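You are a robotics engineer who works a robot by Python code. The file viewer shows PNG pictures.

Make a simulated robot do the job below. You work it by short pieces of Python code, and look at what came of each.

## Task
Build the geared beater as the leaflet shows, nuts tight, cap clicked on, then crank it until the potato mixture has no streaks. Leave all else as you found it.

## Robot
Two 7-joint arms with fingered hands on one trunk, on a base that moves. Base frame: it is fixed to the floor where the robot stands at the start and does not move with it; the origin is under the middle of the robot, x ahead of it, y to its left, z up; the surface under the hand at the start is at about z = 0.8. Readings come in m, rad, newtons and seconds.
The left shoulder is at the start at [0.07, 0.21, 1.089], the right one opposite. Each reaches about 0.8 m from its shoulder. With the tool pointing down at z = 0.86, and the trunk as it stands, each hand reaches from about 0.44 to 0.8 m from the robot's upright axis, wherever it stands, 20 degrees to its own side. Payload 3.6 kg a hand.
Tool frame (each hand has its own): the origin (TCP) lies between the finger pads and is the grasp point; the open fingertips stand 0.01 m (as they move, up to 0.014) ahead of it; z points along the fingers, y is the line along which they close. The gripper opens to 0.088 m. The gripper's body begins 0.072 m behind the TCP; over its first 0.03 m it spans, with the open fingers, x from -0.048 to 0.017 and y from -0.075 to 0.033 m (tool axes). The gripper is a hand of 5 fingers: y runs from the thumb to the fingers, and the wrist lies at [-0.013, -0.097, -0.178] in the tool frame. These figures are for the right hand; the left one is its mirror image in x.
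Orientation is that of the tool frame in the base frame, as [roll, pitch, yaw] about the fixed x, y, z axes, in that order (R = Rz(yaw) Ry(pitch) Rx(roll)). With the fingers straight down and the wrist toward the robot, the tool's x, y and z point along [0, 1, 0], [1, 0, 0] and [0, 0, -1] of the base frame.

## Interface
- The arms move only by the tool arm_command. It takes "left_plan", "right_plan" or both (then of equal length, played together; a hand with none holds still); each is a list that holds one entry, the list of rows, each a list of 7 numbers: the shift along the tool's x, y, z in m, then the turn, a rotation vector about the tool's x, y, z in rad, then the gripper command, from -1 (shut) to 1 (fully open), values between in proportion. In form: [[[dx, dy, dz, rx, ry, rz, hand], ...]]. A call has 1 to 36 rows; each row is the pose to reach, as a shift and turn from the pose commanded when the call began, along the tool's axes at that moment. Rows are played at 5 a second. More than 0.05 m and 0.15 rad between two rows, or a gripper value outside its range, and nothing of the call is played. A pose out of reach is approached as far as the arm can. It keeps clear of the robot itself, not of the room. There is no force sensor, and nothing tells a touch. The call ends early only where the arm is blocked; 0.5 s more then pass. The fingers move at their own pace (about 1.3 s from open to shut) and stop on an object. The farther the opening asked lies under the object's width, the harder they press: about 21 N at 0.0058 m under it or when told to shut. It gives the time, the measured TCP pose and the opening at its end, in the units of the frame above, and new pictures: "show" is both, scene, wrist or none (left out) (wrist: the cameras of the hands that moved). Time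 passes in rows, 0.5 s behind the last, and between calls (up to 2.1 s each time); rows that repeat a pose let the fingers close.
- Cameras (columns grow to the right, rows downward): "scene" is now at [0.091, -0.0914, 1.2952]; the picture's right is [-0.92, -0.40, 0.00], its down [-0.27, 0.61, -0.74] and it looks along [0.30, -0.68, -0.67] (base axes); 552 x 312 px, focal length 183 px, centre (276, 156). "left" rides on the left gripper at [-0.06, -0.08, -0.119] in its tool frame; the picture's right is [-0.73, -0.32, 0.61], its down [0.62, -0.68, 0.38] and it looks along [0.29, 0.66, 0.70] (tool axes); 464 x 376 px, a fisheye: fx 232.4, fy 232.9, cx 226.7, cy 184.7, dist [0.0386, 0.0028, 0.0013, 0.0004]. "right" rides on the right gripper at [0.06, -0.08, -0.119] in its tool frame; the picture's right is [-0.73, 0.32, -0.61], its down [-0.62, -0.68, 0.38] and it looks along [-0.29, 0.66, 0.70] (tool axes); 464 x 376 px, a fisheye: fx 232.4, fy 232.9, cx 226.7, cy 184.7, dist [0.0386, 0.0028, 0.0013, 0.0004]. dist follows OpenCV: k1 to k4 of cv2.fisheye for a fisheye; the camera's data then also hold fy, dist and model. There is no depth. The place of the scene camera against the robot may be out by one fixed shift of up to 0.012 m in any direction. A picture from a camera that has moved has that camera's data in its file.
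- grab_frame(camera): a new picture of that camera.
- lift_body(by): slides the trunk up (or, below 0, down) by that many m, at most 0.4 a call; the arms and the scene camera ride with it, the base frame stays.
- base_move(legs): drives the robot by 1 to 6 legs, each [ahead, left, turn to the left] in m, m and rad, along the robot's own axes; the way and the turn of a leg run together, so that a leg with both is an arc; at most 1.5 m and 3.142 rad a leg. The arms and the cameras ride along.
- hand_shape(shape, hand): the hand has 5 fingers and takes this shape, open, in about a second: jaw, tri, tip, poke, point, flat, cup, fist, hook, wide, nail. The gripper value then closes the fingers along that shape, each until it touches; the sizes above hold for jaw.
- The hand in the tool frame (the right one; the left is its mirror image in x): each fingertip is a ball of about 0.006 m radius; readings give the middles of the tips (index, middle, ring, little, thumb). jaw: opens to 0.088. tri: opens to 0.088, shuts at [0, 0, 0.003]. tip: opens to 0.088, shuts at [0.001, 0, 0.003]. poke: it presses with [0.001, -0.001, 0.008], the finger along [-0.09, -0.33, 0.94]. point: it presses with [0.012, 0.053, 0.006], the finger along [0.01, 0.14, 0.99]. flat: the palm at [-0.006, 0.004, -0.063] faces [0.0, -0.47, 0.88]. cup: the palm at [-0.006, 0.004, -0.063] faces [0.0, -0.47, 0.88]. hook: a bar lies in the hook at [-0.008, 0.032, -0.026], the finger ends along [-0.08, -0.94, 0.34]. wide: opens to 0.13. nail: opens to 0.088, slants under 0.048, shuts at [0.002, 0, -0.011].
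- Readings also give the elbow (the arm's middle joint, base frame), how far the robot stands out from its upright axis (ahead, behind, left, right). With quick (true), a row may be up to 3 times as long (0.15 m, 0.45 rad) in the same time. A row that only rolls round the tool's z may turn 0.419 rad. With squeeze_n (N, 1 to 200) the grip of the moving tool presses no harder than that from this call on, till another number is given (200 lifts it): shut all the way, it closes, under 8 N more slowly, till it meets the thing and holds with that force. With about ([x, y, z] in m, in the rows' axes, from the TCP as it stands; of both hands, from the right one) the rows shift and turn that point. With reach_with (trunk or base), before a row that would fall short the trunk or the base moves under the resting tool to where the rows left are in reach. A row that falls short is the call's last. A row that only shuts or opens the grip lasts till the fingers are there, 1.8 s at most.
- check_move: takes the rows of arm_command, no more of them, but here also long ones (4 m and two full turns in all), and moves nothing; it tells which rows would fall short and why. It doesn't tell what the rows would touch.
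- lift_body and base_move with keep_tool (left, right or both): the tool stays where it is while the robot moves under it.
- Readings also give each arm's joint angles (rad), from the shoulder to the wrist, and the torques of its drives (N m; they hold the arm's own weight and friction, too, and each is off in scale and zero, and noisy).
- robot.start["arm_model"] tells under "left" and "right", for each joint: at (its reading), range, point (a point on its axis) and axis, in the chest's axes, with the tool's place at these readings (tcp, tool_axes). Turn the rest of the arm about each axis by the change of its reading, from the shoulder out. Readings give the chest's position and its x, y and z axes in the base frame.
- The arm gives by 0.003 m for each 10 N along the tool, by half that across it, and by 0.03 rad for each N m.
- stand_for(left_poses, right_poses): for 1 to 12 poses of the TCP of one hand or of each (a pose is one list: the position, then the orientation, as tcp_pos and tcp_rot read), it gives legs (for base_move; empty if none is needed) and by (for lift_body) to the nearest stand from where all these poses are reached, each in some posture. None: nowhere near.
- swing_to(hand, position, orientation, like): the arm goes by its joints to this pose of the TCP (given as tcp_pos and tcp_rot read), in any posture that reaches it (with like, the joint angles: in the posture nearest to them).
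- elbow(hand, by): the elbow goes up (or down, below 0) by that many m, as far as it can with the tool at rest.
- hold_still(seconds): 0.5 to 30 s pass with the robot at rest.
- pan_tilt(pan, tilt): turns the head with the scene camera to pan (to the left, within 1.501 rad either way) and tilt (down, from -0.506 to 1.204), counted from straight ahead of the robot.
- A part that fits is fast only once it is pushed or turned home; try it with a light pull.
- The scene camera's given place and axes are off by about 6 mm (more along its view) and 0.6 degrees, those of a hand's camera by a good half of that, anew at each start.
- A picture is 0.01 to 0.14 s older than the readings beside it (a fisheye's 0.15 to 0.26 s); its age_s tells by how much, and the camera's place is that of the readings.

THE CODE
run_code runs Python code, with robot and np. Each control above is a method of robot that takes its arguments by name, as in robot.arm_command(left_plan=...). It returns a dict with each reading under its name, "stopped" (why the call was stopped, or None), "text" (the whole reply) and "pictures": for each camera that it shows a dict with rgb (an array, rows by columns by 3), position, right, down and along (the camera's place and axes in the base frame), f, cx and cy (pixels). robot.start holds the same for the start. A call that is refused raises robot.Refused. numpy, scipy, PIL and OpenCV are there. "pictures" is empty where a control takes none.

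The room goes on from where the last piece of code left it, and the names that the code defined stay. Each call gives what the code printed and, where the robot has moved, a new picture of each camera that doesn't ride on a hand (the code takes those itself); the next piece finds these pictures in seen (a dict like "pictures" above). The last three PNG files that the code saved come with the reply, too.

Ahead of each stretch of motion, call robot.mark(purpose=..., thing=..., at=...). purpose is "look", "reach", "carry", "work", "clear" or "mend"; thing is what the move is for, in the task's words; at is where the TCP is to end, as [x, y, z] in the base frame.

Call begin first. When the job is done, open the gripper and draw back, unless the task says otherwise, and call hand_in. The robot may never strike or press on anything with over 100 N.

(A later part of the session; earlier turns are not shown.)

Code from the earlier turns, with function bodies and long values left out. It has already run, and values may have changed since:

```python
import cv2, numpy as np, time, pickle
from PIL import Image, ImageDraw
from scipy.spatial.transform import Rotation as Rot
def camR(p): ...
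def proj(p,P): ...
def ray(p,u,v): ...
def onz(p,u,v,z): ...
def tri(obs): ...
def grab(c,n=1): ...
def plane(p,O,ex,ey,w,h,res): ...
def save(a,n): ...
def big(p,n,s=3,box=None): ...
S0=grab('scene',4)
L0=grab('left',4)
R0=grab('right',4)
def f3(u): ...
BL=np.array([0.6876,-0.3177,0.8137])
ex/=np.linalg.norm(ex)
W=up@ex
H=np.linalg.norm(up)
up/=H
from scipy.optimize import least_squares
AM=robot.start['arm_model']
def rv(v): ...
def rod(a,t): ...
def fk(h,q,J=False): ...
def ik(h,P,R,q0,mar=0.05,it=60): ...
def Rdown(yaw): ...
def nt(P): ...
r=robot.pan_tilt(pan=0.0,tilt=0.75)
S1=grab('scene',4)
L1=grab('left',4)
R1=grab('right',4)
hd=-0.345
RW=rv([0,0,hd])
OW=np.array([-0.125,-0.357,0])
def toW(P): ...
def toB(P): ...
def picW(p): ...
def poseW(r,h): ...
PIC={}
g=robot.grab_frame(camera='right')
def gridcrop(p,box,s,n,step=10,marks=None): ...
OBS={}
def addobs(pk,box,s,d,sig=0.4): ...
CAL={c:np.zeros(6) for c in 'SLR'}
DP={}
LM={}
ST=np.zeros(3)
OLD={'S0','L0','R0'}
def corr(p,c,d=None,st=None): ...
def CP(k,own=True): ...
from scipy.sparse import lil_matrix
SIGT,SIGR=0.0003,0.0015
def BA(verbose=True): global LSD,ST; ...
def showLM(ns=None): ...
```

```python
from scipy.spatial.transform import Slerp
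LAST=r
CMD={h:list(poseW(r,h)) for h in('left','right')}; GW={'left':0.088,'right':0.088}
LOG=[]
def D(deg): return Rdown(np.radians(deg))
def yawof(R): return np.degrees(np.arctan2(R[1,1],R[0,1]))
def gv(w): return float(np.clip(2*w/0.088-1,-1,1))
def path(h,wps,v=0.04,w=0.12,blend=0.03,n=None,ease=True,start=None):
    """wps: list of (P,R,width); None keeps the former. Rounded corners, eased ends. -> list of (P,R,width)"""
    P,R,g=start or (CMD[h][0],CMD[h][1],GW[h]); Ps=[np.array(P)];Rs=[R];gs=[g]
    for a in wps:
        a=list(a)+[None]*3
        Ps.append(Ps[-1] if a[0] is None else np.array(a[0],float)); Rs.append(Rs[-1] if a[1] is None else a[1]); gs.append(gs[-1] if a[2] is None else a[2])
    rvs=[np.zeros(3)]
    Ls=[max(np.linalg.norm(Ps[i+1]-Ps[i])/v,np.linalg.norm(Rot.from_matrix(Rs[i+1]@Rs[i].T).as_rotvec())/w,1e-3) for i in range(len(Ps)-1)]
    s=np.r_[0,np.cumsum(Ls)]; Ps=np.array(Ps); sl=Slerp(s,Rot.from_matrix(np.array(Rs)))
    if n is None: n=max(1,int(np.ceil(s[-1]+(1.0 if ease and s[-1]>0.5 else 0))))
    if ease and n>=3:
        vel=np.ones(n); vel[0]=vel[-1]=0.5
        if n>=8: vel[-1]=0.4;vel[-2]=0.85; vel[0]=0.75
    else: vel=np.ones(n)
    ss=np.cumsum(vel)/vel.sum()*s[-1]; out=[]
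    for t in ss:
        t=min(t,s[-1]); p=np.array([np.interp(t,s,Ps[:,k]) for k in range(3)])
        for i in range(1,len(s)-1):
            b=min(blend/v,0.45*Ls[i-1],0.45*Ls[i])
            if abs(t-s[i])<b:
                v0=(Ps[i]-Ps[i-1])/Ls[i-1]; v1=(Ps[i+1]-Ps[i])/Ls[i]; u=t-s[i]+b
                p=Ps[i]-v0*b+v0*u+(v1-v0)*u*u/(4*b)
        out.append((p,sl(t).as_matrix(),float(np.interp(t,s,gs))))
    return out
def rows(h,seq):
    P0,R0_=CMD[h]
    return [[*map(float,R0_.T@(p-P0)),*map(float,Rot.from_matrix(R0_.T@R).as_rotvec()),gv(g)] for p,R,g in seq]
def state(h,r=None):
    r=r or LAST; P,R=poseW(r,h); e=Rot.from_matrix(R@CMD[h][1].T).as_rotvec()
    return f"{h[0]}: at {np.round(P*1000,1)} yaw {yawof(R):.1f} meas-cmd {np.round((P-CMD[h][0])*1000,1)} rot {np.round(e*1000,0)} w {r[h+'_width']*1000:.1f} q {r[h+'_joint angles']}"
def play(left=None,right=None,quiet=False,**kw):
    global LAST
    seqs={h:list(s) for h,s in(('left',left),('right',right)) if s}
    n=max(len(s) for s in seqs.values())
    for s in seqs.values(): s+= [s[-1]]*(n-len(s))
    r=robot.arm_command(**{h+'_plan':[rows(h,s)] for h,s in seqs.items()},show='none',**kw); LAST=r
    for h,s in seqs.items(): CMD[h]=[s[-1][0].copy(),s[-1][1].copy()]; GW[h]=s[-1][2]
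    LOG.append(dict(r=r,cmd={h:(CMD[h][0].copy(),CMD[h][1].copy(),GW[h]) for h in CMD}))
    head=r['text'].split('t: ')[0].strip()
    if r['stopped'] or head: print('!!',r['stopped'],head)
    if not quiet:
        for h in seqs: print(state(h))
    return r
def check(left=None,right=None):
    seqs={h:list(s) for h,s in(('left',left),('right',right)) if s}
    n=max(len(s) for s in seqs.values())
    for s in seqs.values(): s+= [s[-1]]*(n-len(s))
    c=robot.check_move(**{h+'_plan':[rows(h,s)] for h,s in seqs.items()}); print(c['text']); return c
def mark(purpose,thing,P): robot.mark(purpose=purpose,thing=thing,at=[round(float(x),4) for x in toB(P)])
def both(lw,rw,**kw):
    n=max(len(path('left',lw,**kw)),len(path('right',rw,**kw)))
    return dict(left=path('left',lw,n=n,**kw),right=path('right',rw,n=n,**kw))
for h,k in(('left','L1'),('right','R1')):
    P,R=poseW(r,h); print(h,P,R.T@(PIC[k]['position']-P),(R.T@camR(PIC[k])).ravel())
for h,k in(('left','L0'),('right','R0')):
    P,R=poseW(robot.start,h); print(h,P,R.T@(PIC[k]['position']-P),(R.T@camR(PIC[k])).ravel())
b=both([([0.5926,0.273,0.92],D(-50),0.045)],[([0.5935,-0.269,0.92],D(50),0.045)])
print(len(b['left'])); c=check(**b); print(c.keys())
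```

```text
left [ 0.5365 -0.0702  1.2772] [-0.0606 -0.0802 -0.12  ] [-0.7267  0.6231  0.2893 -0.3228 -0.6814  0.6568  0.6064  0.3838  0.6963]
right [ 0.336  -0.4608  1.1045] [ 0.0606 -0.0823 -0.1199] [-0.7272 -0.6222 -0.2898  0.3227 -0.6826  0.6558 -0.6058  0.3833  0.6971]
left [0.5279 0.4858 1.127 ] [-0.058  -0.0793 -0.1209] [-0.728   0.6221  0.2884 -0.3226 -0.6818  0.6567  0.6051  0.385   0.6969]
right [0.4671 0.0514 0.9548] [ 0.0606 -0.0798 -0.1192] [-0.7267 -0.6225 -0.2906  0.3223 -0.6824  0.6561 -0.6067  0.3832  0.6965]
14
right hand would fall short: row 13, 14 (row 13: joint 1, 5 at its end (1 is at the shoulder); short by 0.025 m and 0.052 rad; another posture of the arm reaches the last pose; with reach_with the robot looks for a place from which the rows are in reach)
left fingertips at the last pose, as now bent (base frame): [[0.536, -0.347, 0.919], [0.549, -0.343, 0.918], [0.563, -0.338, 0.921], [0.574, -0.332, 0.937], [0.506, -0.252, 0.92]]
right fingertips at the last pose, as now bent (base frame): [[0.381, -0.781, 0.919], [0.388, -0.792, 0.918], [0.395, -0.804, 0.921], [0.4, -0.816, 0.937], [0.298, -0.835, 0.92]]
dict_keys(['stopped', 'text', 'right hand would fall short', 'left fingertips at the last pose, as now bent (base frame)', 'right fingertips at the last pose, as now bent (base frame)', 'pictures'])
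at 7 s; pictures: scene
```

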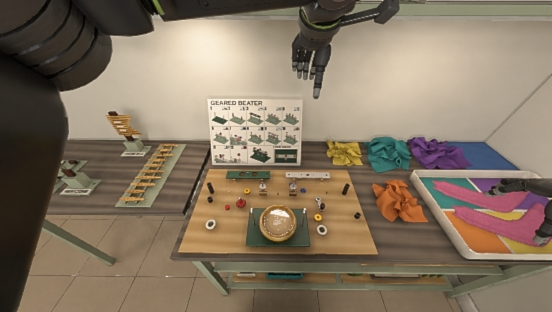

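```python
def chestW(r=None):
    r=r or LAST; return toW(r['chest position']), RW.T@np.array(r['chest axes']).T
print(chestW(), LAST['chest axes'])
for h in('left','right'):
    c,Rc=chestW(); p,R=fk(h,LAST[h+'_joint angles']); print(h,c+Rc@p,poseW(LAST,h)[0])
for i in range(3): print(robot.grab_frame(camera='right')['pictures']['right']['position'])
def ikW(h,P,R,q0,dz=0,**k):
    c,Rc=chestW(); return ik(h,Rc.T@(np.array(P)-c-[0,0,dz]),Rc.T@R,q0,**k)
def margin(h,q): rg=AM[h]['rg']; return np.minimum(q-rg[:,0],rg[:,1]-q)
rng=np.random.default_rng(0)
def sols(h,P,R,n=60,dz=0):
    out=[]
    for i in range(n):
        rg=AM[h]['rg']; q,o=ikW(h,P,R,rng.uniform(rg[:,0],rg[:,1]),dz=dz,it=40)
        if o: out.append((margin(h,q).min(),q,fk(h,q,True)[3][3]))
    return sorted(out,key=lambda a:-a[0])
for h,P,y in[('right',[0.5935,-0.269,0.86],50),('right',[0.447,-0.08,0.95],50),('right',[0.447,-0.08,0.95],90),('right',[0.447,0,0.93],0),('left',[0.5935,0.269,0.86],-50),('left',[0.447,0.08,0.95],-50)]:
    print(h,P,y)
    ss=sols(h,P,D(y))
    for m,q,e in ss[::max(1,len(ss)//7)]: print('  %.2f'%m,np.round(q,2),'elbow',np.round(e,2))
```

```text
(array([ 0.0005, -0.0003,  1.2392]), array([[ 0.9999, -0.0097,  0.0018],
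       [ 0.0097,  0.9999, -0.0019],
       [-0.0018,  0.0019,  1.    ]])) [[0.9443, -0.329, -0.0018], [0.329, 0.9443, 0.0019], [0.0011, -0.0024, 1.0]]
left [ 0.5346 -0.0684  1.2799] [ 0.5365 -0.0702  1.2772]
right [ 0.3329 -0.4594  1.1064] [ 0.336  -0.4608  1.1045]
[-0.0224 -0.8204  1.2247]
[-0.0224 -0.8204  1.2247]
[-0.0224 -0.8204  1.2247]
right [0.5935, -0.269, 0.86] 50
  0.73 [ 1.15  0.85 -1.54  1.17  1.91 -0.68 -0.83] elbow [ 0.27 -0.42 -0.09]
  0.69 [ 1.32  0.83 -1.85  1.17  2.17 -0.57 -0.92] elbow [ 0.29 -0.42 -0.06]
  0.62 [ 0.99  0.83 -1.25  1.17 -1.42  0.79  2.36] elbow [ 0.26 -0.42 -0.12]
  0.37 [ 0.71  0.69 -0.68  1.17  1.35 -1.04 -0.8 ] elbow [ 0.25 -0.39 -0.17]
  0.27 [ 0.65  0.61 -0.48  1.17 -1.93  1.15  2.31] elbow [ 0.25 -0.37 -0.19]
  0.12 [ 0.58  0.46 -0.19  1.17  0.99 -1.3  -0.91] elbow [ 0.25 -0.34 -0.21]
  0.09 [ 1.4  -0.24  2.    1.17  2.19  1.32  1.07] elbow [ 0.37 -0.16 -0.06]
  0.06 [ 0.57  0.4  -0.09  1.17 -2.24  1.35  2.19] elbow [ 0.25 -0.32 -0.22]
  0.05 [ 1.63 -0.04  2.51  1.17 -1.37 -1.03 -2.2 ] elbow [ 0.38 -0.21 -0.  ]
right [0.447, -0.08, 0.95] 50
  0.40 [ 1.48  0.87 -1.86  2.11  0.96 -0.73  0.62] elbow [ 0.29 -0.43 -0.03]
  0.40 [ 1.6   0.85 -1.99  2.11 -2.2   0.67 -2.44] elbow [ 0.29 -0.42 -0.  ]
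  0.36 [ 0.9   0.85 -1.17  2.11  0.94 -1.06  0.33] elbow [ 0.25 -0.42 -0.13]
  0.23 [ 1.88  0.71 -2.34  2.11  0.82 -0.47  1.  ] elbow [ 0.31 -0.39  0.06]
  0.16 [ 0.84  0.83 -1.1   2.11 -2.21  1.1  -2.84] elbow [ 0.25 -0.42 -0.14]
  0.13 [ 0.58  0.69 -0.77  2.11  0.87 -1.29  0.14] elbow [ 0.22 -0.39 -0.2 ]
  0.11 [ 0.56  0.67 -0.74  2.11  0.86 -1.31  0.12] elbow [ 0.22 -0.38 -0.2 ]
  0.08 [ 0.53  0.65 -0.71  2.11  0.85 -1.33  0.09] elbow [ 0.22 -0.38 -0.21]
  0.05 [ 2.01  0.59 -2.52  2.11  0.63 -0.36  1.31] elbow [ 0.32 -0.36  0.09]
right [0.447, -0.08, 0.95] 90
  0.66 [ 1.48  0.81 -1.81  1.85  1.85 -0.75 -0.73] elbow [ 0.3  -0.41 -0.03]
  0.51 [ 1.26  0.83 -1.53  1.85  1.71 -0.91 -0.68] elbow [ 0.29 -0.41 -0.07]
  0.47 [ 1.21  0.83 -1.47  1.85  1.68 -0.94 -0.68] elbow [ 0.28 -0.41 -0.08]
  0.40 [ 1.12  0.82 -1.35  1.85 -1.51  1.01  2.47] elbow [ 0.28 -0.41 -0.09]
  0.25 [ 0.93  0.77 -1.09  1.85 -1.62  1.16  2.47] elbow [ 0.27 -0.4  -0.13]
  0.19 [ 0.86  0.74 -1.01  1.85 -1.66  1.22  2.47] elbow [ 0.26 -0.4  -0.15]
  0.11 [ 1.94  0.59 -2.45  1.85 -0.57  0.4   1.94] elbow [ 0.32 -0.36  0.08]
  0.08 [ 0.74  0.67 -0.84  1.85 -1.74  1.33  2.45] elbow [ 0.25 -0.38 -0.17]
  0.05 [ 1.98  0.55 -2.52  1.85 -0.41  0.37  1.81] elbow [ 0.33 -0.35  0.09]
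right [0.447, 0, 0.93] 0
  0.18 [ 1.93  0.07 -2.39  2.03  0.85 -1.04  2.3 ] elbow [ 0.36 -0.21  0.09]
  0.17 [ 1.71  0.25 -2.17  2.03 -2.37  1.25 -1.06] elbow [ 0.37 -0.26  0.03]
  0.16 [ 1.71  0.25 -2.16  2.03 -2.37  1.25 -1.06] elbow [ 0.37 -0.26  0.03]
  0.14 [ 1.68  0.27 -2.13  2.03  0.76 -1.28  2.05] elbow [ 0.37 -0.27  0.02]
  0.13 [ 1.67  0.28 -2.12  2.03 -2.39  1.28 -1.1 ] elbow [ 0.37 -0.27  0.02]
  0.13 [ 1.67  0.28 -2.12  2.03  0.75 -1.29  2.04] elbow [ 0.37 -0.27  0.01]
  0.11 [ 1.65  0.29 -2.1   2.03 -2.4   1.3  -1.12] elbow [ 0.37 -0.27  0.01]
  0.09 [ 1.63  0.3  -2.07  2.03 -2.41  1.32 -1.14] elbow [ 0.37 -0.28  0.  ]
  0.09 [ 1.63  0.3  -2.07  2.03 -2.41  1.32 -1.14] elbow [ 0.37 -0.28  0.  ]
  0.08 [ 1.6   0.31 -2.05  2.03  0.73 -1.33  1.98] elbow [ 0.37 -0.28 -0.  ]
  0.06 [ 1.58  0.33 -2.03  2.03 -2.43  1.35 -1.18] elbow [ 0.37 -0.28 -0.01]
  0.05 [ 2.04 -0.07 -2.51  2.03 -2.27  0.89 -0.69] elbow [ 0.35 -0.17  0.12]
left [0.5935, 0.269, 0.86] -50
  0.76 [ 1.2   0.81 -1.63  1.15  1.98 -0.65 -0.84] elbow [ 0.28  0.41 -0.09]
  0.71 [ 1.31  0.8  -1.83  1.15  2.15 -0.58 -0.91] elbow [ 0.29  0.41 -0.07]
  0.61 [ 1.37  0.79 -1.94  1.15  2.26 -0.55 -0.96] elbow [ 0.3   0.41 -0.06]
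  0.49 [ 0.85  0.74 -0.97  1.15  1.52 -0.92 -0.78] elbow [ 0.26  0.4  -0.15]
  0.37 [ 0.74  0.66 -0.69  1.15  1.34 -1.05 -0.8 ] elbow [ 0.26  0.39 -0.17]
  0.12 [ 1.6  -0.1   2.44  1.15  1.83  1.07  0.97] elbow [ 0.38  0.2  -0.01]
  0.06 [ 1.63  0.64 -2.5   1.15 -0.07  0.43  1.7 ] elbow [ 0.33  0.38 -0.01]
  0.05 [ 1.34 -0.28  1.88  1.15  2.28  1.36  1.13] elbow [ 0.36  0.15 -0.08]
left [0.447, 0.08, 0.95] -50
  0.42 [ 1.11  0.85 -1.41  2.09  0.96 -0.95  0.42] elbow [ 0.27  0.42 -0.1 ]
  0.34 [ 0.91  0.81 -1.17  2.09  0.94 -1.07  0.32] elbow [ 0.26  0.42 -0.13]
  0.22 [ 1.89  0.65 -2.35  2.09  0.82 -0.45  1.03] elbow [0.32 0.38 0.06]
  0.14 [ 1.94  0.61 -2.42  2.09 -2.39  0.4  -2.  ] elbow [0.32 0.37 0.07]
  0.06 [ 2.    0.55 -2.51  2.09  0.63 -0.35  1.32] elbow [0.32 0.36 0.09]
  0.06 [ 0.53  0.6  -0.7   2.09  0.83 -1.36  0.07] elbow [ 0.22  0.37 -0.22]
  0.05 [ 2.01  0.54 -2.52  2.09 -2.53  0.34 -1.79] elbow [0.32 0.35 0.09]
at 7 s; pictures: none, as the robot has not moved
```

```python
def poseB(P,R): return [float(x) for x in toB(P)],[float(x) for x in Rot.from_matrix(RW@R).as_euler('xyz')]
tgt={'right':([0.54,-0.24,1.02],D(65)),'left':([0.54,0.2,1.05],D(-65))}
for h in tgt:
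    q,o=ikW(h,*tgt[h],[1.25,0.85,-1.6,1.6,1.8,-0.9,-0.6]); print(h,o,q); q0=np.array(LAST[h+'_joint angles']); c,Rc=chestW()
    for s in np.linspace(0,1,9):
        p,R,J,pts=fk(h,q0+(q-q0)*s,True); print('  ',np.round(c+Rc@p,3),np.round(Rc@R[:,2],2),np.round(c+Rc@pts[3],2))
    tgt[h]+=(q,)
```

```text
right True [ 1.4095  1.0588 -1.4783  1.5972  1.8976 -1.0038 -0.7169]
   [ 0.333 -0.459  1.106] [-0.  0. -1.] [-0.02 -0.49  1.15]
   [ 0.369 -0.418  1.075] [ 0.01  0.15 -0.99] [ 0.01 -0.49  1.12]
   [ 0.406 -0.369  1.056] [-0.    0.25 -0.97] [ 0.05 -0.48  1.1 ]
   [ 0.438 -0.316  1.045] [-0.02  0.31 -0.95] [ 0.1  -0.48  1.09]
   [ 0.464 -0.268  1.039] [-0.05  0.33 -0.94] [ 0.14 -0.47  1.1 ]
   [ 0.485 -0.231  1.034] [-0.07  0.29 -0.95] [ 0.18 -0.47  1.11]
   [ 0.502 -0.211  1.028] [-0.06  0.22 -0.97] [ 0.21 -0.46  1.14]
   [ 0.52  -0.213  1.022] [-0.04  0.12 -0.99] [ 0.24 -0.46  1.18]
   [ 0.54 -0.24  1.02] [-0.  0. -1.] [ 0.25 -0.46  1.21]
left True [ 1.4823  0.9615 -1.484   1.6368  1.8475 -1.0212 -0.5615]
   [ 0.535 -0.068  1.28 ] [ 0. -0. -1.] [0.31 0.21 1.42]
   [ 0.543 -0.039  1.254] [-0.09  0.02 -1.  ] [0.33 0.24 1.4 ]
   [ 0.55  -0.008  1.226] [-0.15  0.03 -0.99] [0.34 0.27 1.37]
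   [0.555 0.024 1.198] [-0.18  0.04 -0.98] [0.34 0.31 1.35]
   [0.557 0.057 1.168] [-0.19  0.04 -0.98] [0.34 0.34 1.32]
   [0.558 0.092 1.138] [-0.17  0.03 -0.99] [0.33 0.37 1.29]
   [0.555 0.127 1.108] [-0.13  0.02 -0.99] [0.31 0.4  1.26]
   [0.549 0.163 1.078] [-0.07  0.01 -1.  ] [0.29 0.43 1.24]
   [0.54 0.2  1.05] [-0.  0. -1.] [0.26 0.45 1.22]
at 7 s; pictures: none, as the robot has not moved
```

```python
def sync(h,r):
    CMD[h]=list(poseW(r,h))
CNT={'L':1,'R':1,'S':1}; TP={}
def shot(c,n=3):
    h={'L':'left','R':'right','S':'scene'}[c]; CNT[c]+=1; k=f'{c}{CNT[c]}'; PIC[k]=picW(grab(h,n))
    if c!='S': TP[k]=dict(meas=poseW(LAST,h),cmd=(CMD[h][0].copy(),CMD[h][1].copy()),w=LAST[h+'_width'],tips=np.array(LAST[h+'_fingertips']),q=np.array(LAST[h+'_joint angles']))
    return k
mark('reach','long spacer (right)',tgt['right'][0])
LAST=robot.hand_shape(shape='tri',hand='right')
p,o=poseB(*tgt['right'][:2])
LAST=robot.swing_to(hand='right',position=p,orientation=o,like=[float(x) for x in tgt['right'][2]]); print(LAST['stopped'])
CMD['right']=[np.array(tgt['right'][0]),tgt['right'][1]]; print(state('right'))
mark('reach','long spacer (left)',tgt['left'][0])
LAST=robot.hand_shape(shape='tri',hand='left')
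play(left=path('left',[(tgt['left'][0],tgt['left'][1],0.05)]))
print(LAST['text'])
a=shot('L');b=shot('R');big(PIC[a],'a.png');big(PIC[b],'b.png')
```

```text
None
r: at [ 540.5 -239.9 1019.1] yaw 65.3 meas-cmd [ 0.5  0.1 -0.9] rot [ 1. -1.  5.] w 86.3 q [1.356, 1.063, -1.4, 1.613, 1.864, -1.031, -0.7]
l: at [ 538.7  202.7 1049.6] yaw -65.0 meas-cmd [-1.3  2.7 -0.4] rot [2. 2. 1.] w 50.1 q [1.696, 0.972, -1.768, 1.66, 1.979, -0.909, -0.6]
t: 17.3
left_tcp_pos: [0.4505, -0.3484, 1.0496]
left_tcp_rot: [-3.139, 0.001, 0.092]
left_width: 0.0501
left_shape: tri
left_fingertips: [[-0.008, 0.0318, 0.0041], [0.0082, 0.0308, 0.0042], [0.0211, -0.0061, -0.0462], [0.031, -0.0073, -0.0515], [-0.0002, -0.0332, 0.0024]]
left_joint angles: [1.696, 0.972, -1.768, 1.66, 1.979, -0.909, -0.6]
left_joint torques: [12.55, 0.26, 6.15, 0.09, 0.13, 0.43, 0.09]
left_elbow: [0.271, -0.0192, 1.2546]
right_tcp_pos: [0.3031, -0.7658, 1.0197]
right_tcp_rot: [3.14, 0.0, 2.365]
right_width: 0.0863
right_shape: tri
right_fingertips: [[0.0065, 0.049, 0.0017], [-0.0066, 0.0492, 0.0024], [-0.0202, -0.0057, -0.0471], [-0.0314, -0.0063, -0.0518], [0.0004, -0.0505, 0.001]]
right_joint angles: [1.356, 1.063, -1.398, 1.611, 1.866, -1.033, -0.702]
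right_joint torques: [10.5, 1.49, 6.85, 0.71, 0.33, 0.36, 0.07]
right_elbow: [-0.0504, -0.8724, 1.2045]
left joints allow a turn about the tool's z of: [0.873, -2.618]
trunk travel left (down, up): [-0.775, 0.165]
robot x, y, heading: [-0.1239, -0.3507, -0.335]
stands out: [0.598, 0.267, 0.517, 0.532]
chest position: [-0.1222, -0.3553, 1.2379]
chest axes: [[0.9443, -0.329, -0.0029], [0.329, 0.9443, 0.0001], [0.0027, -0.0011, 1.0]]
head pan, tilt: [-0.002, 0.749]
at 17 s; pictures: scene, a.png, b.png
```

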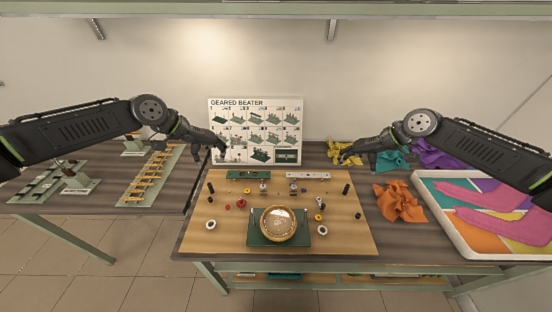

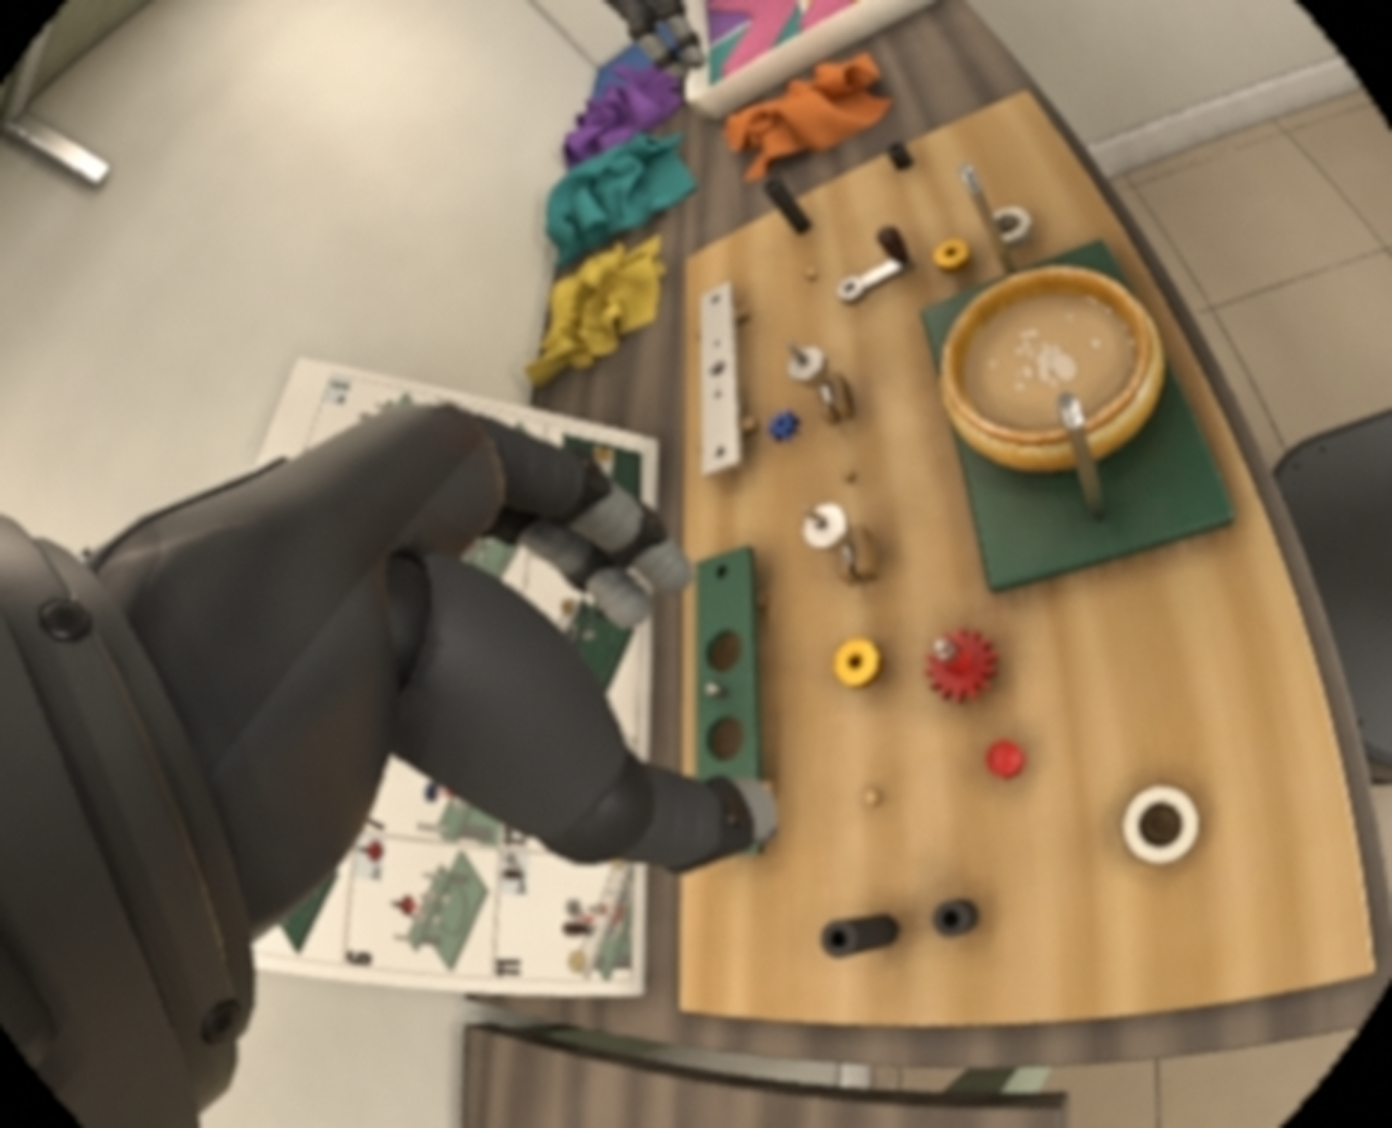

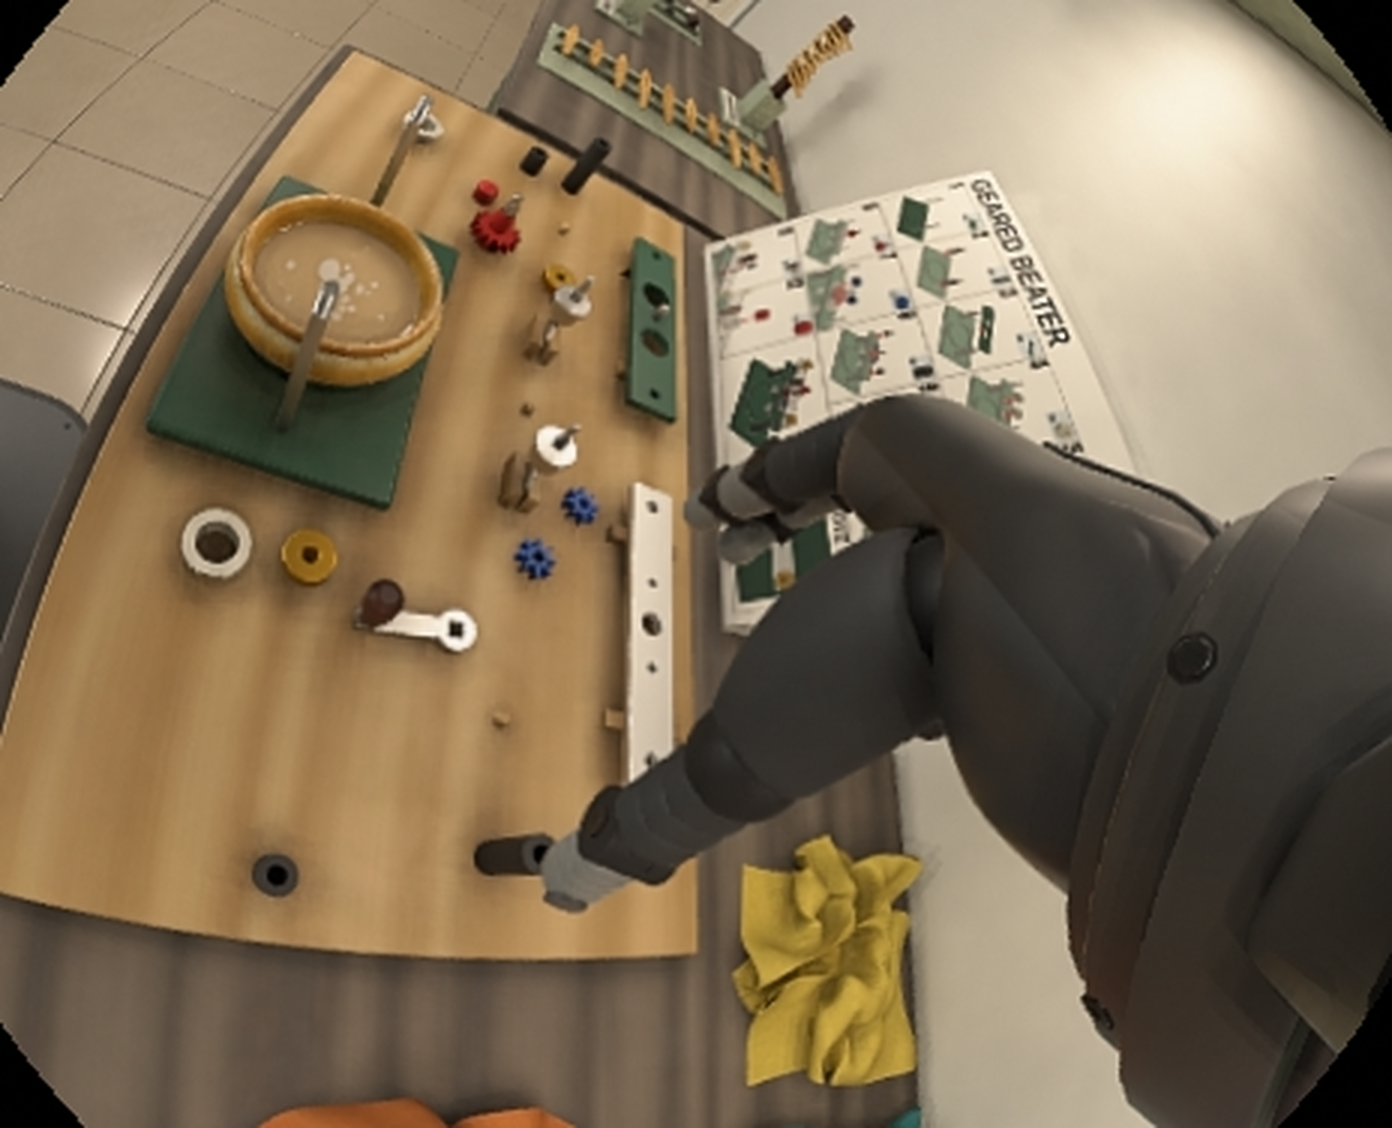

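```python
def rect(p,c,half=0.025,px=250,grid=0.005):
    res=2*half/px; a=plane(p,np.array(c)+[half-res/2,half-res/2,0],[0,-1,0],[-1,0,0],2*half+1e-9,2*half+1e-9,res)
    im=Image.fromarray(a); d=ImageDraw.Draw(im)
    if grid:
        k=int(half/grid)
        for i in range(-k,k+1):
            for j in range(-k,k+1): d.point([px/2+i*grid/res,px/2+j*grid/res],fill=(0,255,255))
        d.line([px/2-3,px/2,px/2+3,px/2],fill=(255,0,255)); d.line([px/2,px/2-3,px/2,px/2+3],fill=(255,0,255))
    return im
def sheet(ims,n,cols=6,labels=None):
    w=max(i.width for i in ims);h=max(i.height for i in ims); rws=-(-len(ims)//cols); S=Image.new('RGB',(w*min(cols,len(ims)),h*rws)); d=ImageDraw.Draw(S)
    for i,im in enumerate(ims):
        S.paste(im,(i%cols*w,i//cols*h))
        if labels: d.text((i%cols*w+3,i//cols*h+3),labels[i],fill=(255,255,0))
    S.save(n)
ns=['shortR','bushR','nutR','crank','knob','pin1','pin2','bt2','bt1','tpL','tpC','tpSL','tpSR','postR','postL','brR','brBR','gear']
sheet([rect(CP('R2'),LM[n]) for n in ns],'a.png',labels=ns)
ns=['shortL','longL','bushL','nutL','cap','gear','bt1','bt2','pin1','brR','brBR','brBL','brPin','tpL','tpC','crank','nutR','postL']
sheet([rect(CP('L2'),LM[n]) for n in ns],'b.png',labels=ns)
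save(plane(CP('R2'),toW(BL)+(up@RW)*(H+0.02)-(ex@RW)*0.02,ex@RW,-up@RW,W+0.04,H+0.04,0.0004),'c.png')
```

```text
at 17 s; pictures: a.png, b.png, c.png
```

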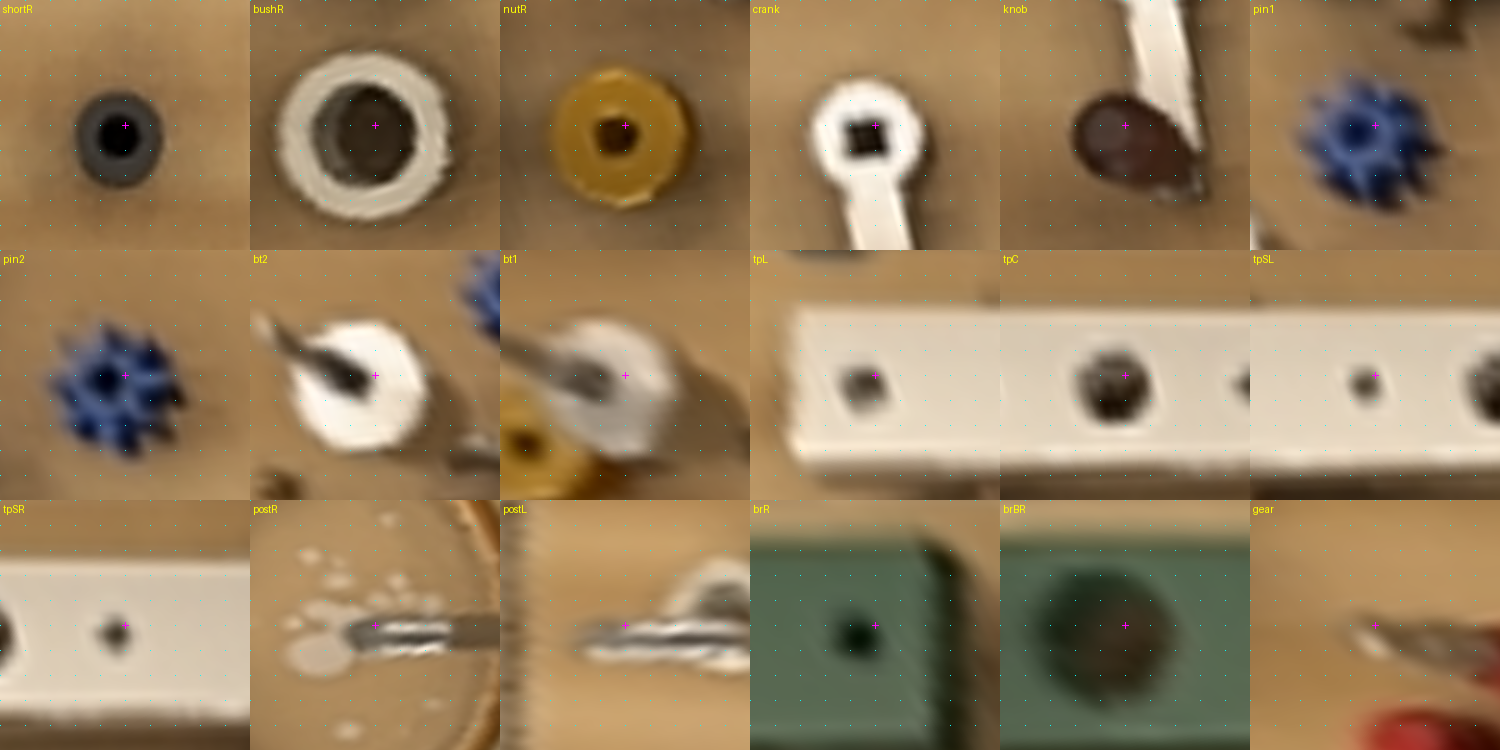

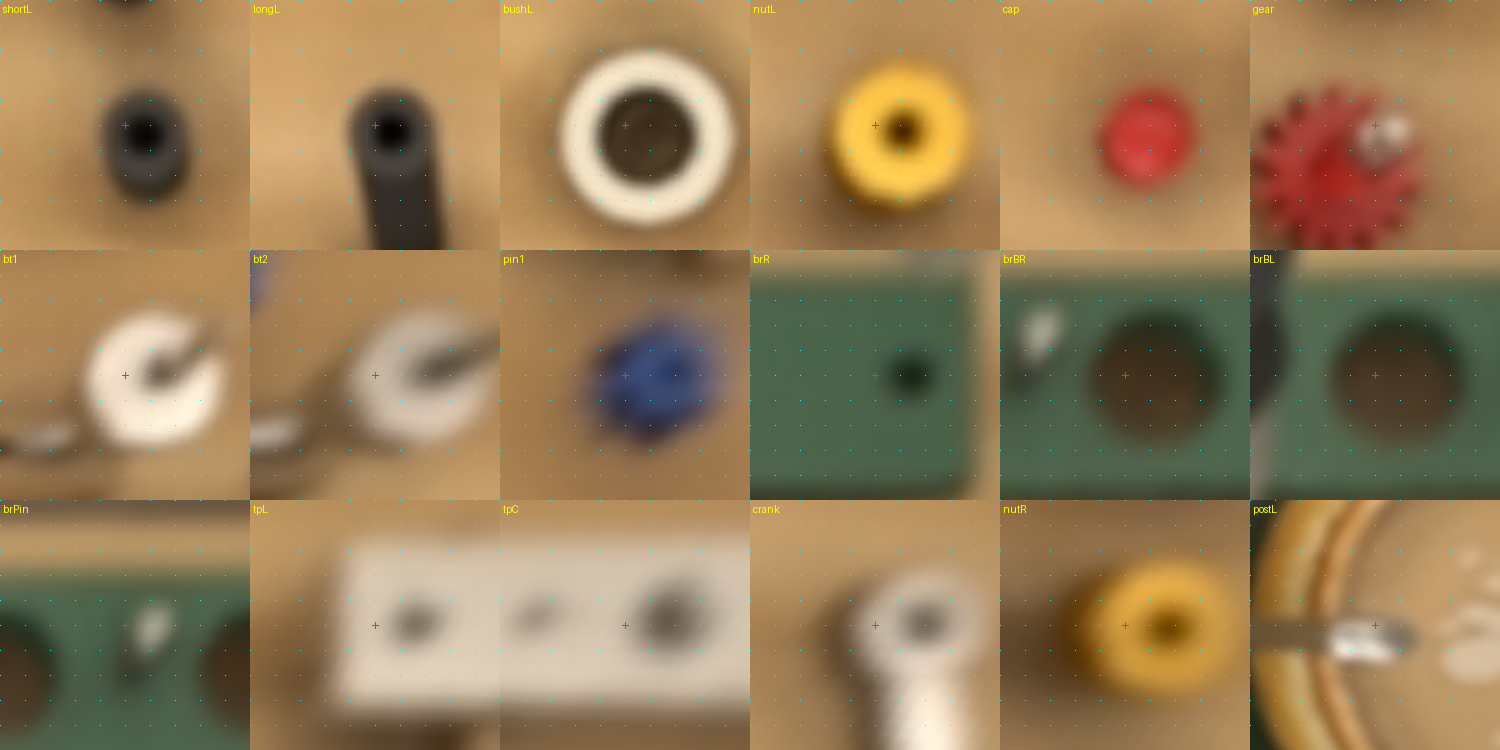

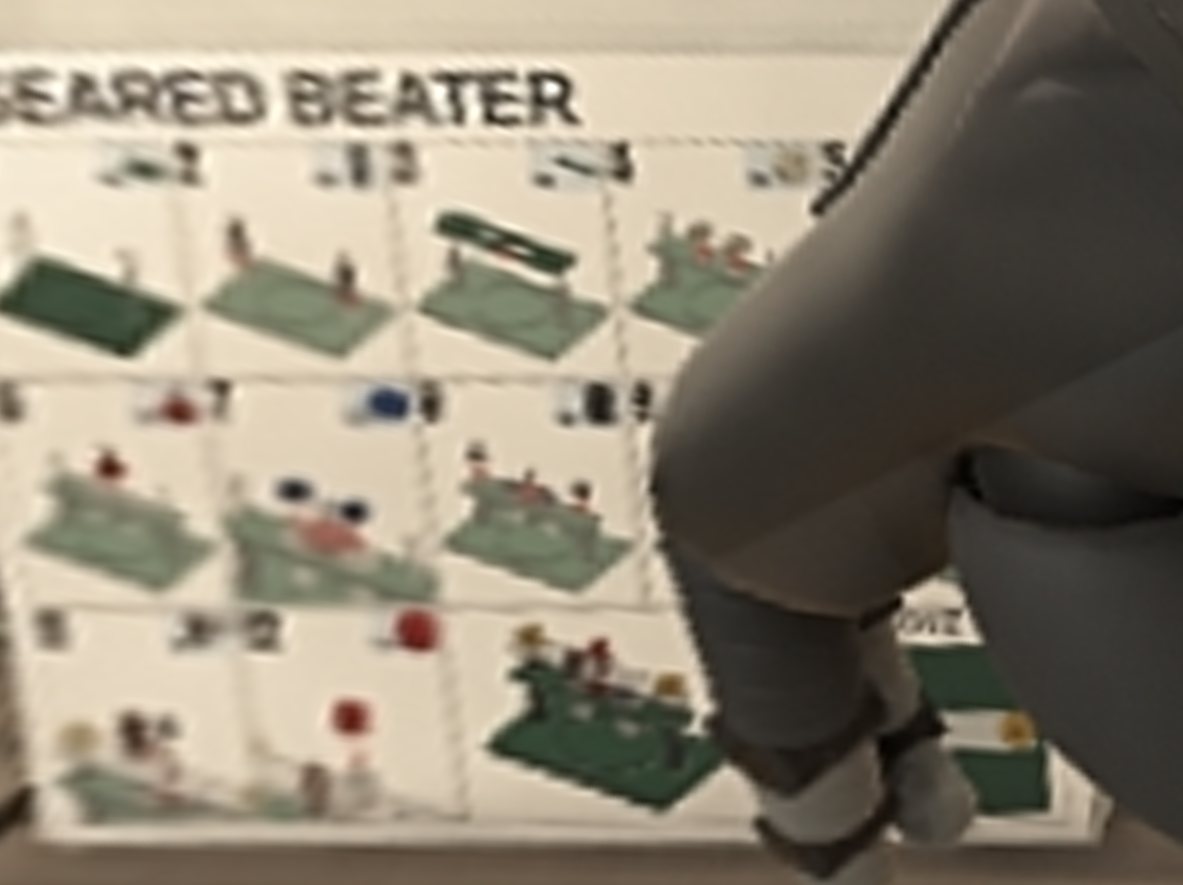

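```python
from scipy.ndimage import map_coordinates, gaussian_filter1d, gaussian_filter
def chan(p,wt=(.3,.5,.2)): return p['rgb'].astype(float)@np.array(wt)
def edges(g,uv,nrm,rng_,pol):
    ts=np.arange(-rng_-1,rng_+1.01,0.2)
    pts=uv[:,None,:]+ts[None,:,None]*nrm[:,None,:]
    tn=np.stack([-nrm[:,1],nrm[:,0]],1)[:,None,:]
    pr=sum(map_coordinates(g,[(pts+a*tn)[...,1],(pts+a*tn)[...,0]],order=3,mode='nearest') for a in(-.4,.4))/2
    gr=gaussian_filter1d(pr,2.0,axis=1,order=1,mode='nearest')/0.2
    gr=abs(gr) if np.all(pol==0) else gr*np.reshape(pol,(-1,1))
    sc=gr[:,5:-5]; j=sc.argmax(1)+5; i=np.arange(len(uv))
    a,b,c=gr[i,j-1],gr[i,j],gr[i,j+1]; den=a-2*b+c
    off=np.where(den<-1e-9,0.5*(a-c)/np.where(den<-1e-9,den,-1),0)
    ok=(j>5)&(j<len(ts)-6)&(b>1.0)
    return ts[j]+np.clip(off,-1,1)*0.2,b,ok
def circ(c,r,a): return np.array(c)+r*np.stack([np.cos(a),np.sin(a),0*a],-1)
def fitcirc(p,c,r,pol=1,wt=(.3,.5,.2),arc=None,rs=(3,1.5,1.2),fixr=False):
    """pol=+1: dark inside. returns centre (on plane z), r, rms px, n"""
    g=chan(p,wt); c=np.array(c,float); a=np.linspace(0,2*np.pi,48,endpoint=False) if arc is None else np.radians(np.concatenate([np.arange(x,y,6.) for x,y in arc]))
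    for rg in rs:
        uv=proj(p,circ(c,r,a)); t=proj(p,circ(c,r,a+.01))-uv; nr=np.stack([t[:,1],-t[:,0]],1); nr/=np.linalg.norm(nr,axis=1)[:,None]
        nr*=np.sign(((uv-proj(p,c))*nr).sum(1))[:,None]
        d,st,ok=edges(g,uv,nr,rg,pol)
        if ok.sum()<8: return c,r,9,0
        tg=uv+d[:,None]*nr
        f=lambda x:np.r_[(((proj(p,circ(c+[x[0]*1e-3,x[1]*1e-3,0],r+x[2]*1e-3,a))-tg)*nr).sum(1))[ok],x[2]*(100 if fixr else .3)]
        s=least_squares(f,np.zeros(3),loss='cauchy',f_scale=0.3); c=c+[s.x[0]*1e-3,s.x[1]*1e-3,0]; r+=s.x[2]*1e-3
    return c,r,float(np.median(abs(s.fun))*1.48),int((abs(s.fun[:-1])<0.6).sum())
FE={n:(0.0044,1) for n in['shortL','shortR','longL','longR','nutL','nutR','tpL','tpR','brL','brR','crank']}
FE.update(tpC=(.007,1),tpSL=(.003,1),tpSR=(.003,1),brBL=(.0135,1),brBR=(.0135,1),bushL=(.01,1),bushR=(.01,1),bt1=(.0135,-1),bt2=(.0135,-1),pin1=(.003,1),pin2=(.003,1))
def auto(k,names,shift=(0,0,0),fn=None,add=True,sig=0.25,rs=(3,1.5,1.2)):
    p=CP(k); ims=[];lab=[]
    for n in names:
        r0,pol=FE[n]; wt=(0,0,1) if n[:2]=='bt' else (0,1,0) if n[:2]=='br' else (.3,.5,.2)
        uv=proj(p,LM[n])
        if not(4<uv[0]<460 and 4<uv[1]<372): continue
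        c,r,e,m=fitcirc(p,LM[n]+shift,r0,pol,wt,rs=rs)
        good=m>=24 and e<0.4 and abs(r-r0)<0.0014
        if good and add: OBS[(k,n)]=(*proj(p,c),sig)
        im=rect(p,c,0.018,180,0); d=ImageDraw.Draw(im); R_=r/0.0002; d.ellipse([90-R_,90-R_,90+R_,90+R_],outline=(0,255,0) if good else (255,0,0)); ims.append(im)
        lab.append('%s r%.1f e%.2f n%d\n%s'%(n,r*1e3,e,m,np.round((c-LM[n])[:2]*1e3,1)))
    if fn: sheet(ims,fn,8,lab)
auto('R2',['shortR','bushR','nutR','crank','pin1','pin2','bt2','bt1','tpL','tpC','tpSL','tpSR','brR','brBR','brL'],(-.002,.002,0),'a.png')
auto('L2',['shortL','longL','bushL','nutL','bt1','bt2','brR','brBR','brBL','tpL','tpC','tpR','crank','nutR'],(-.001,-.006,0),'b.png')
```

```text
at 17 s; pictures: a.png, b.png
```

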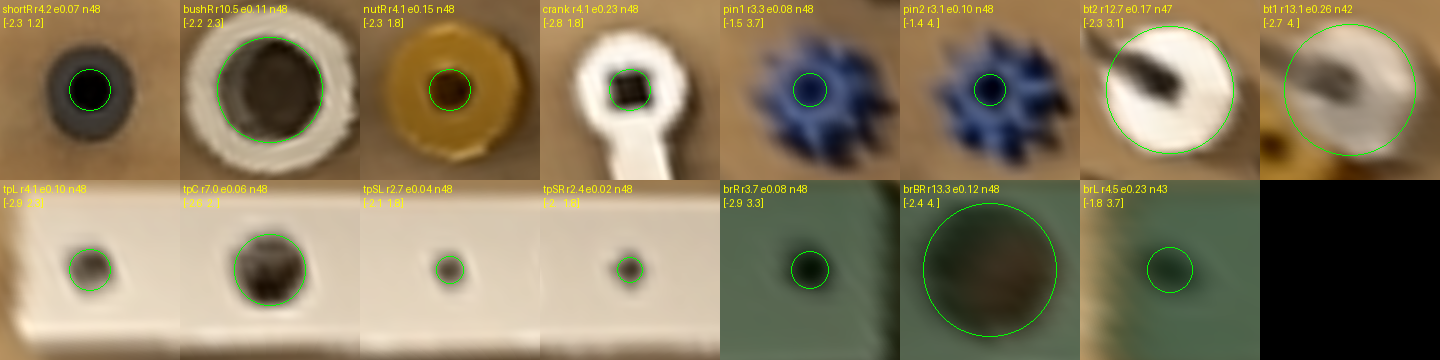

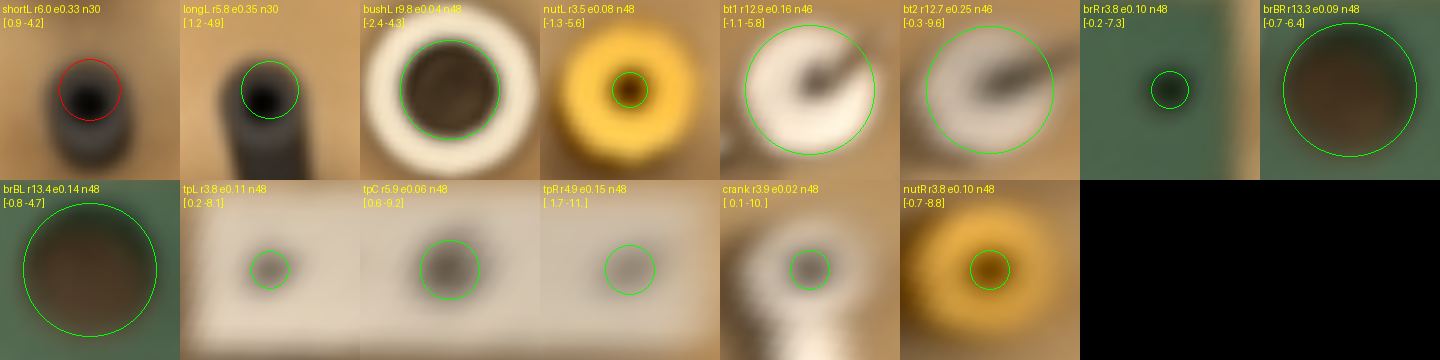

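```python
_chan=chan
def chan(p,wt=(.3,.5,.2)):
    if wt=='log': return 60*np.log(p['rgb'].astype(float).mean(2)+4)
    return p['rgb'].astype(float)@np.array(wt)
def auto(k,names,shift=(0,0,0),fn=None,add=True,sig=0.25,rs=(3,1.5,1.2)):
    p=CP(k); ims=[];lab=[]
    for n in names:
        r0,pol=FE[n]; wt=(0,0,1) if n[:2]=='bt' else (0,1,0) if n[:2]=='br' else 'log' if n[:4] in('long','shor') else (.3,.5,.2)
        uv=proj(p,LM[n])
        if not(4<uv[0]<460 and 4<uv[1]<372): continue
        c,r,e,m=fitcirc(p,LM[n]+shift,r0,pol,wt,rs=rs if wt!='log' else (2,1.5,1.2))
        good=m>=36 and e<0.3 and abs(r-r0)<0.0012
        if good and add: OBS[(k,n)]=(*proj(p,c),sig)
        elif add: OBS.pop((k,n),None)
        im=rect(p,c,0.018,180,0); d=ImageDraw.Draw(im); R_=r/0.0002; d.ellipse([90-R_,90-R_,90+R_,90+R_],outline=(0,255,0) if good else (255,0,0)); ims.append(im)
        lab.append('%s r%.1f e%.2f n%d\n%s'%(n,r*1e3,e,m,np.round((c-LM[n])[:2]*1e3,1)))
    if fn: sheet(ims,fn,8,lab)
    return ims,lab
for n in['shortL','shortR','longL','longR','nutL','nutR','tpL','tpR','brL','brR','crank']: FE[n]=(.004,1)
auto('L2',['shortL','longL'],(-.002,-.004,0),'b.png')
addobs('R2',(0,0),3,dict(matNL=(348,46),matFR=(698,953),baseNR=(149,424),baseFR=(389,500),baseNL=(284,176)),0.6)
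addobs('L2',(0,0),3,dict(matFL=(680,1011),matNL=(1374,973),matNR=(1029,91),matFR=(686,259),baseFL=(991,584),baseNL=(1232,515)),0.6)
for k in [k for k in OBS if k[1] in('pin1','pin2','gear') and k[0]!='R2' and k[1]!='gear']: OBS[k]=OBS[k][:2]+(1.0,)
SIGT=0.0008; SIGR=0.0015
BA(); showLM()
CAMT={'L':np.array([-0.06,-0.08,-0.119]),'R':np.array([0.06,-0.08,-0.119])}
for k in('L2','R2'):
    P,R=TP[k]['meas']; Pc,Rc=TP[k]['cmd']; print(k,R.T@(PIC[k]['position']-P),Rc.T@(PIC[k]['position']-Pc),(R.T@camR(PIC[k])).ravel())
```

```text
S [-2.1  3.4  4.6 -5.9  0.5 -4.3] +- [2.1 2.5 2.  3.6 3.5 3.1]
L [-0.7 -0.1  1.7 -6.8  7.4  0.3] +- [1.7 1.4 1.7 2.4 2.9 2.4]
R [ 1.1  1.3 -3.7 -1.   5.3 -3.3] +- [1.6 1.5 1.6 2.5 2.2 2.2]
stand [-0.6025 -0.5075  0.4064]
L0 4 rms 0.21 [ 0.2 -0.   0.2 -0.2 -0.5  0.2] []
L1 28 rms 0.37 [-0.1  0.1  0.1  0.2  0.2  0.4] [('postL', [-1.1, -0.1]), ('gear', [-2.2, 0.3])]
L2 18 rms 0.19 [ 0.1 -0.  -0.3  0.7  0.3 -0.6] []
R0 25 rms 0.16 [-0.4  0.   0.3  0.2 -0.2  0.1] []
R1 23 rms 0.18 [ 0.1 -0.1  0.4 -0.  -0.2  0.7] []
R2 20 rms 0.41 [ 0.2  0.  -0.5 -0.5 -0.3 -0.8] [('matNL', [1.6, 1.2]), ('baseNR', [-1.1, 0.1]), ('baseFR', [0.3, 1.0])]
S0 23 rms 0.54 [ 0.2 -0.1 -0.1 -1.4 -0.1  0.4] [('matFR', [-3.2, -0.9])]
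S1 29 rms 0.17 [-0.2 -0.  -0.1  0.6  1.6 -0.2] []
baseFL   [508.5 103.8 826.6] [1.2 1.  2.7]
baseFR   [ 510.  -102.6  825.4] [1.  1.1 2.4]
baseNL   [378.  103.  824.1] [1.  1.  2.5]
baseNR   [ 378.6 -103.1  822.8] [1.1 1.1 2.6]
brBL     [673.9 158.2 830.3] [1.4 1.2 2.6]
brBR     [674.1 103.3 830.5] [1.2 1.1 2.4]
brL      [673.8 213.  830.6] [1.5 1.3 2.6]
brPin    [674.3 131.1 843.6] [2.5 1.3 3. ]
brR      [673.9  49.1 831.1] [1.2 1.1 2.4]
bt1      [583.9  60.8 864.9] [1.  1.  2.3]
bt2      [584.2 -59.  864.9] [1.  1.  2.3]
bushL    [447.4 236.4 823.3] [1.1 1.1 2.5]
bushR    [ 432.1 -150.7  824.1] [1.  1.  2.5]
cap      [516.7 192.7 823.7] [1.5 1.3 3. ]
crank    [ 557.8 -158.8  821.5] [1.  1.  2.4]
gear     [530.3 141.3 864.5] [1.7 1.2 3. ]
knob     [ 512.9 -163.8  849.2] [1.1 1.1 2.4]
longL    [589.2 270.6 867.6] [1.5 1.3 2.5]
longR    [ 589.7 -269.   868.6] [1.3 1.3 2.5]
matFL    [719.  320.6 811.3] [2.1 1.6 2.9]
matFR    [ 719.  -318.9  811.5] [1.7 1.5 2.8]
matNL    [358.  320.5 811.3] [1.3 1.4 2.8]
matNR    [ 358.6 -319.3  811. ] [1.3 1.3 2.7]
nutL     [589.8 126.9 826.2] [1.1 1.1 2.5]
nutR     [ 476.8 -143.9  826.5] [1.  1.  2.3]
pin1     [628.  -57.1 820.9] [1.8 2.1 3.5]
pin2     [ 600.7 -102.9  820.7] [1.3 1.3 2.8]
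postL    [444.8  82.2 931.9] [1.1 1.  2.5]
postR    [444.1 -82.  933.2] [0.9 1.  2.2]
shortL   [547.7 265.8 832.1] [1.5 1.3 2.6]
shortR   [ 486.4 -289.3  833.1] [1.2 1.1 2.8]
tpC      [ 674.5 -129.   829.3] [1.2 1.1 2.4]
tpL      [674.  -46.9 829.9] [1.1 1.1 2.4]
tpR      [ 674.4 -210.8  829.9] [1.3 1.3 2.5]
tpSL     [ 675.  -101.5  829.3] [1.6 1.4 2.9]
tpSR     [ 674.9 -156.4  829.2] [1.3 1.2 2.5]
L2 [-0.0613 -0.0822 -0.1205] [-0.0612 -0.0848 -0.1204] [-0.7269  0.6222  0.2905 -0.3213 -0.6822  0.6569  0.6069  0.3841  0.6958]
R2 [ 0.0616 -0.0797 -0.121 ] [ 0.0602 -0.0796 -0.1206] [-0.7266 -0.6224 -0.2913  0.3216 -0.6825  0.6563 -0.6072  0.3833  0.696 ]
at 17 s; pictures: b.png
```

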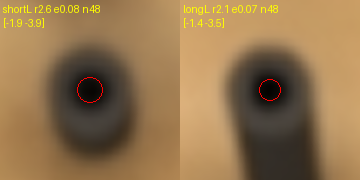

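```python
mark('reach','long spacers',[*LM['longR'][:2],0.895])
play(**both([([*LM['longL'][:2],0.91],D(-45),0.04),([*LM['longL'][:2],0.895],)],[([*LM['longR'][:2],0.91],D(45),0.04),([*LM['longR'][:2],0.895],)]))
a=shot('L');b=shot('R');print(a,b)
def ov(k,n,s=3,box=None,pts=None):
    p=CP(k); box=box or (0,0,p['rgb'].shape[1],p['rgb'].shape[0]); im=Image.fromarray(p['rgb']).crop(box); im=im.resize((im.width*s,im.height*s),Image.BICUBIC); d=ImageDraw.Draw(im)
    for nm,P in (pts if pts is not None else LM).items():
        u,v=proj(p,P); x=(u-box[0]+.5)*s;y=(v-box[1]+.5)*s; d.ellipse([x-1.5,y-1.5,x+1.5,y+1.5],fill=(0,255,255)); d.text((x+4,y+2),nm,fill=(0,255,255))
    if n: im.save(n)
    return im
ov(a,'a.png');ov(b,'b.png')
print(LAST['left_fingertips'],LAST['right_fingertips'])
```

```text
l: at [587.9 272.3 898.3] yaw -45.0 meas-cmd [-1.3  1.7  3.3] rot [ 5. -0. -0.] w 39.8 q [1.414, 0.897, -1.862, 1.342, 1.944, -0.557, -0.6]
r: at [ 589.4 -267.6  893.9] yaw 45.3 meas-cmd [-0.2  1.4 -1.1] rot [ 0. -0.  5.] w 38.3 q [1.157, 0.937, -1.473, 1.342, 1.717, -0.696, -0.552]
L3 R3
[[-0.0066, 0.0257, 0.0046], [0.0073, 0.0265, 0.0029], [0.0209, -0.006, -0.0468], [0.0302, -0.0071, -0.0519], [-0.0005, -0.0274, 0.0032]] [[0.0071, 0.0247, 0.0021], [-0.0074, 0.0249, 0.0026], [-0.0202, -0.0057, -0.0471], [-0.0314, -0.0063, -0.0518], [0.0003, -0.0245, 0.002]]
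at 19 s; pictures: scene, a.png, b.png
```

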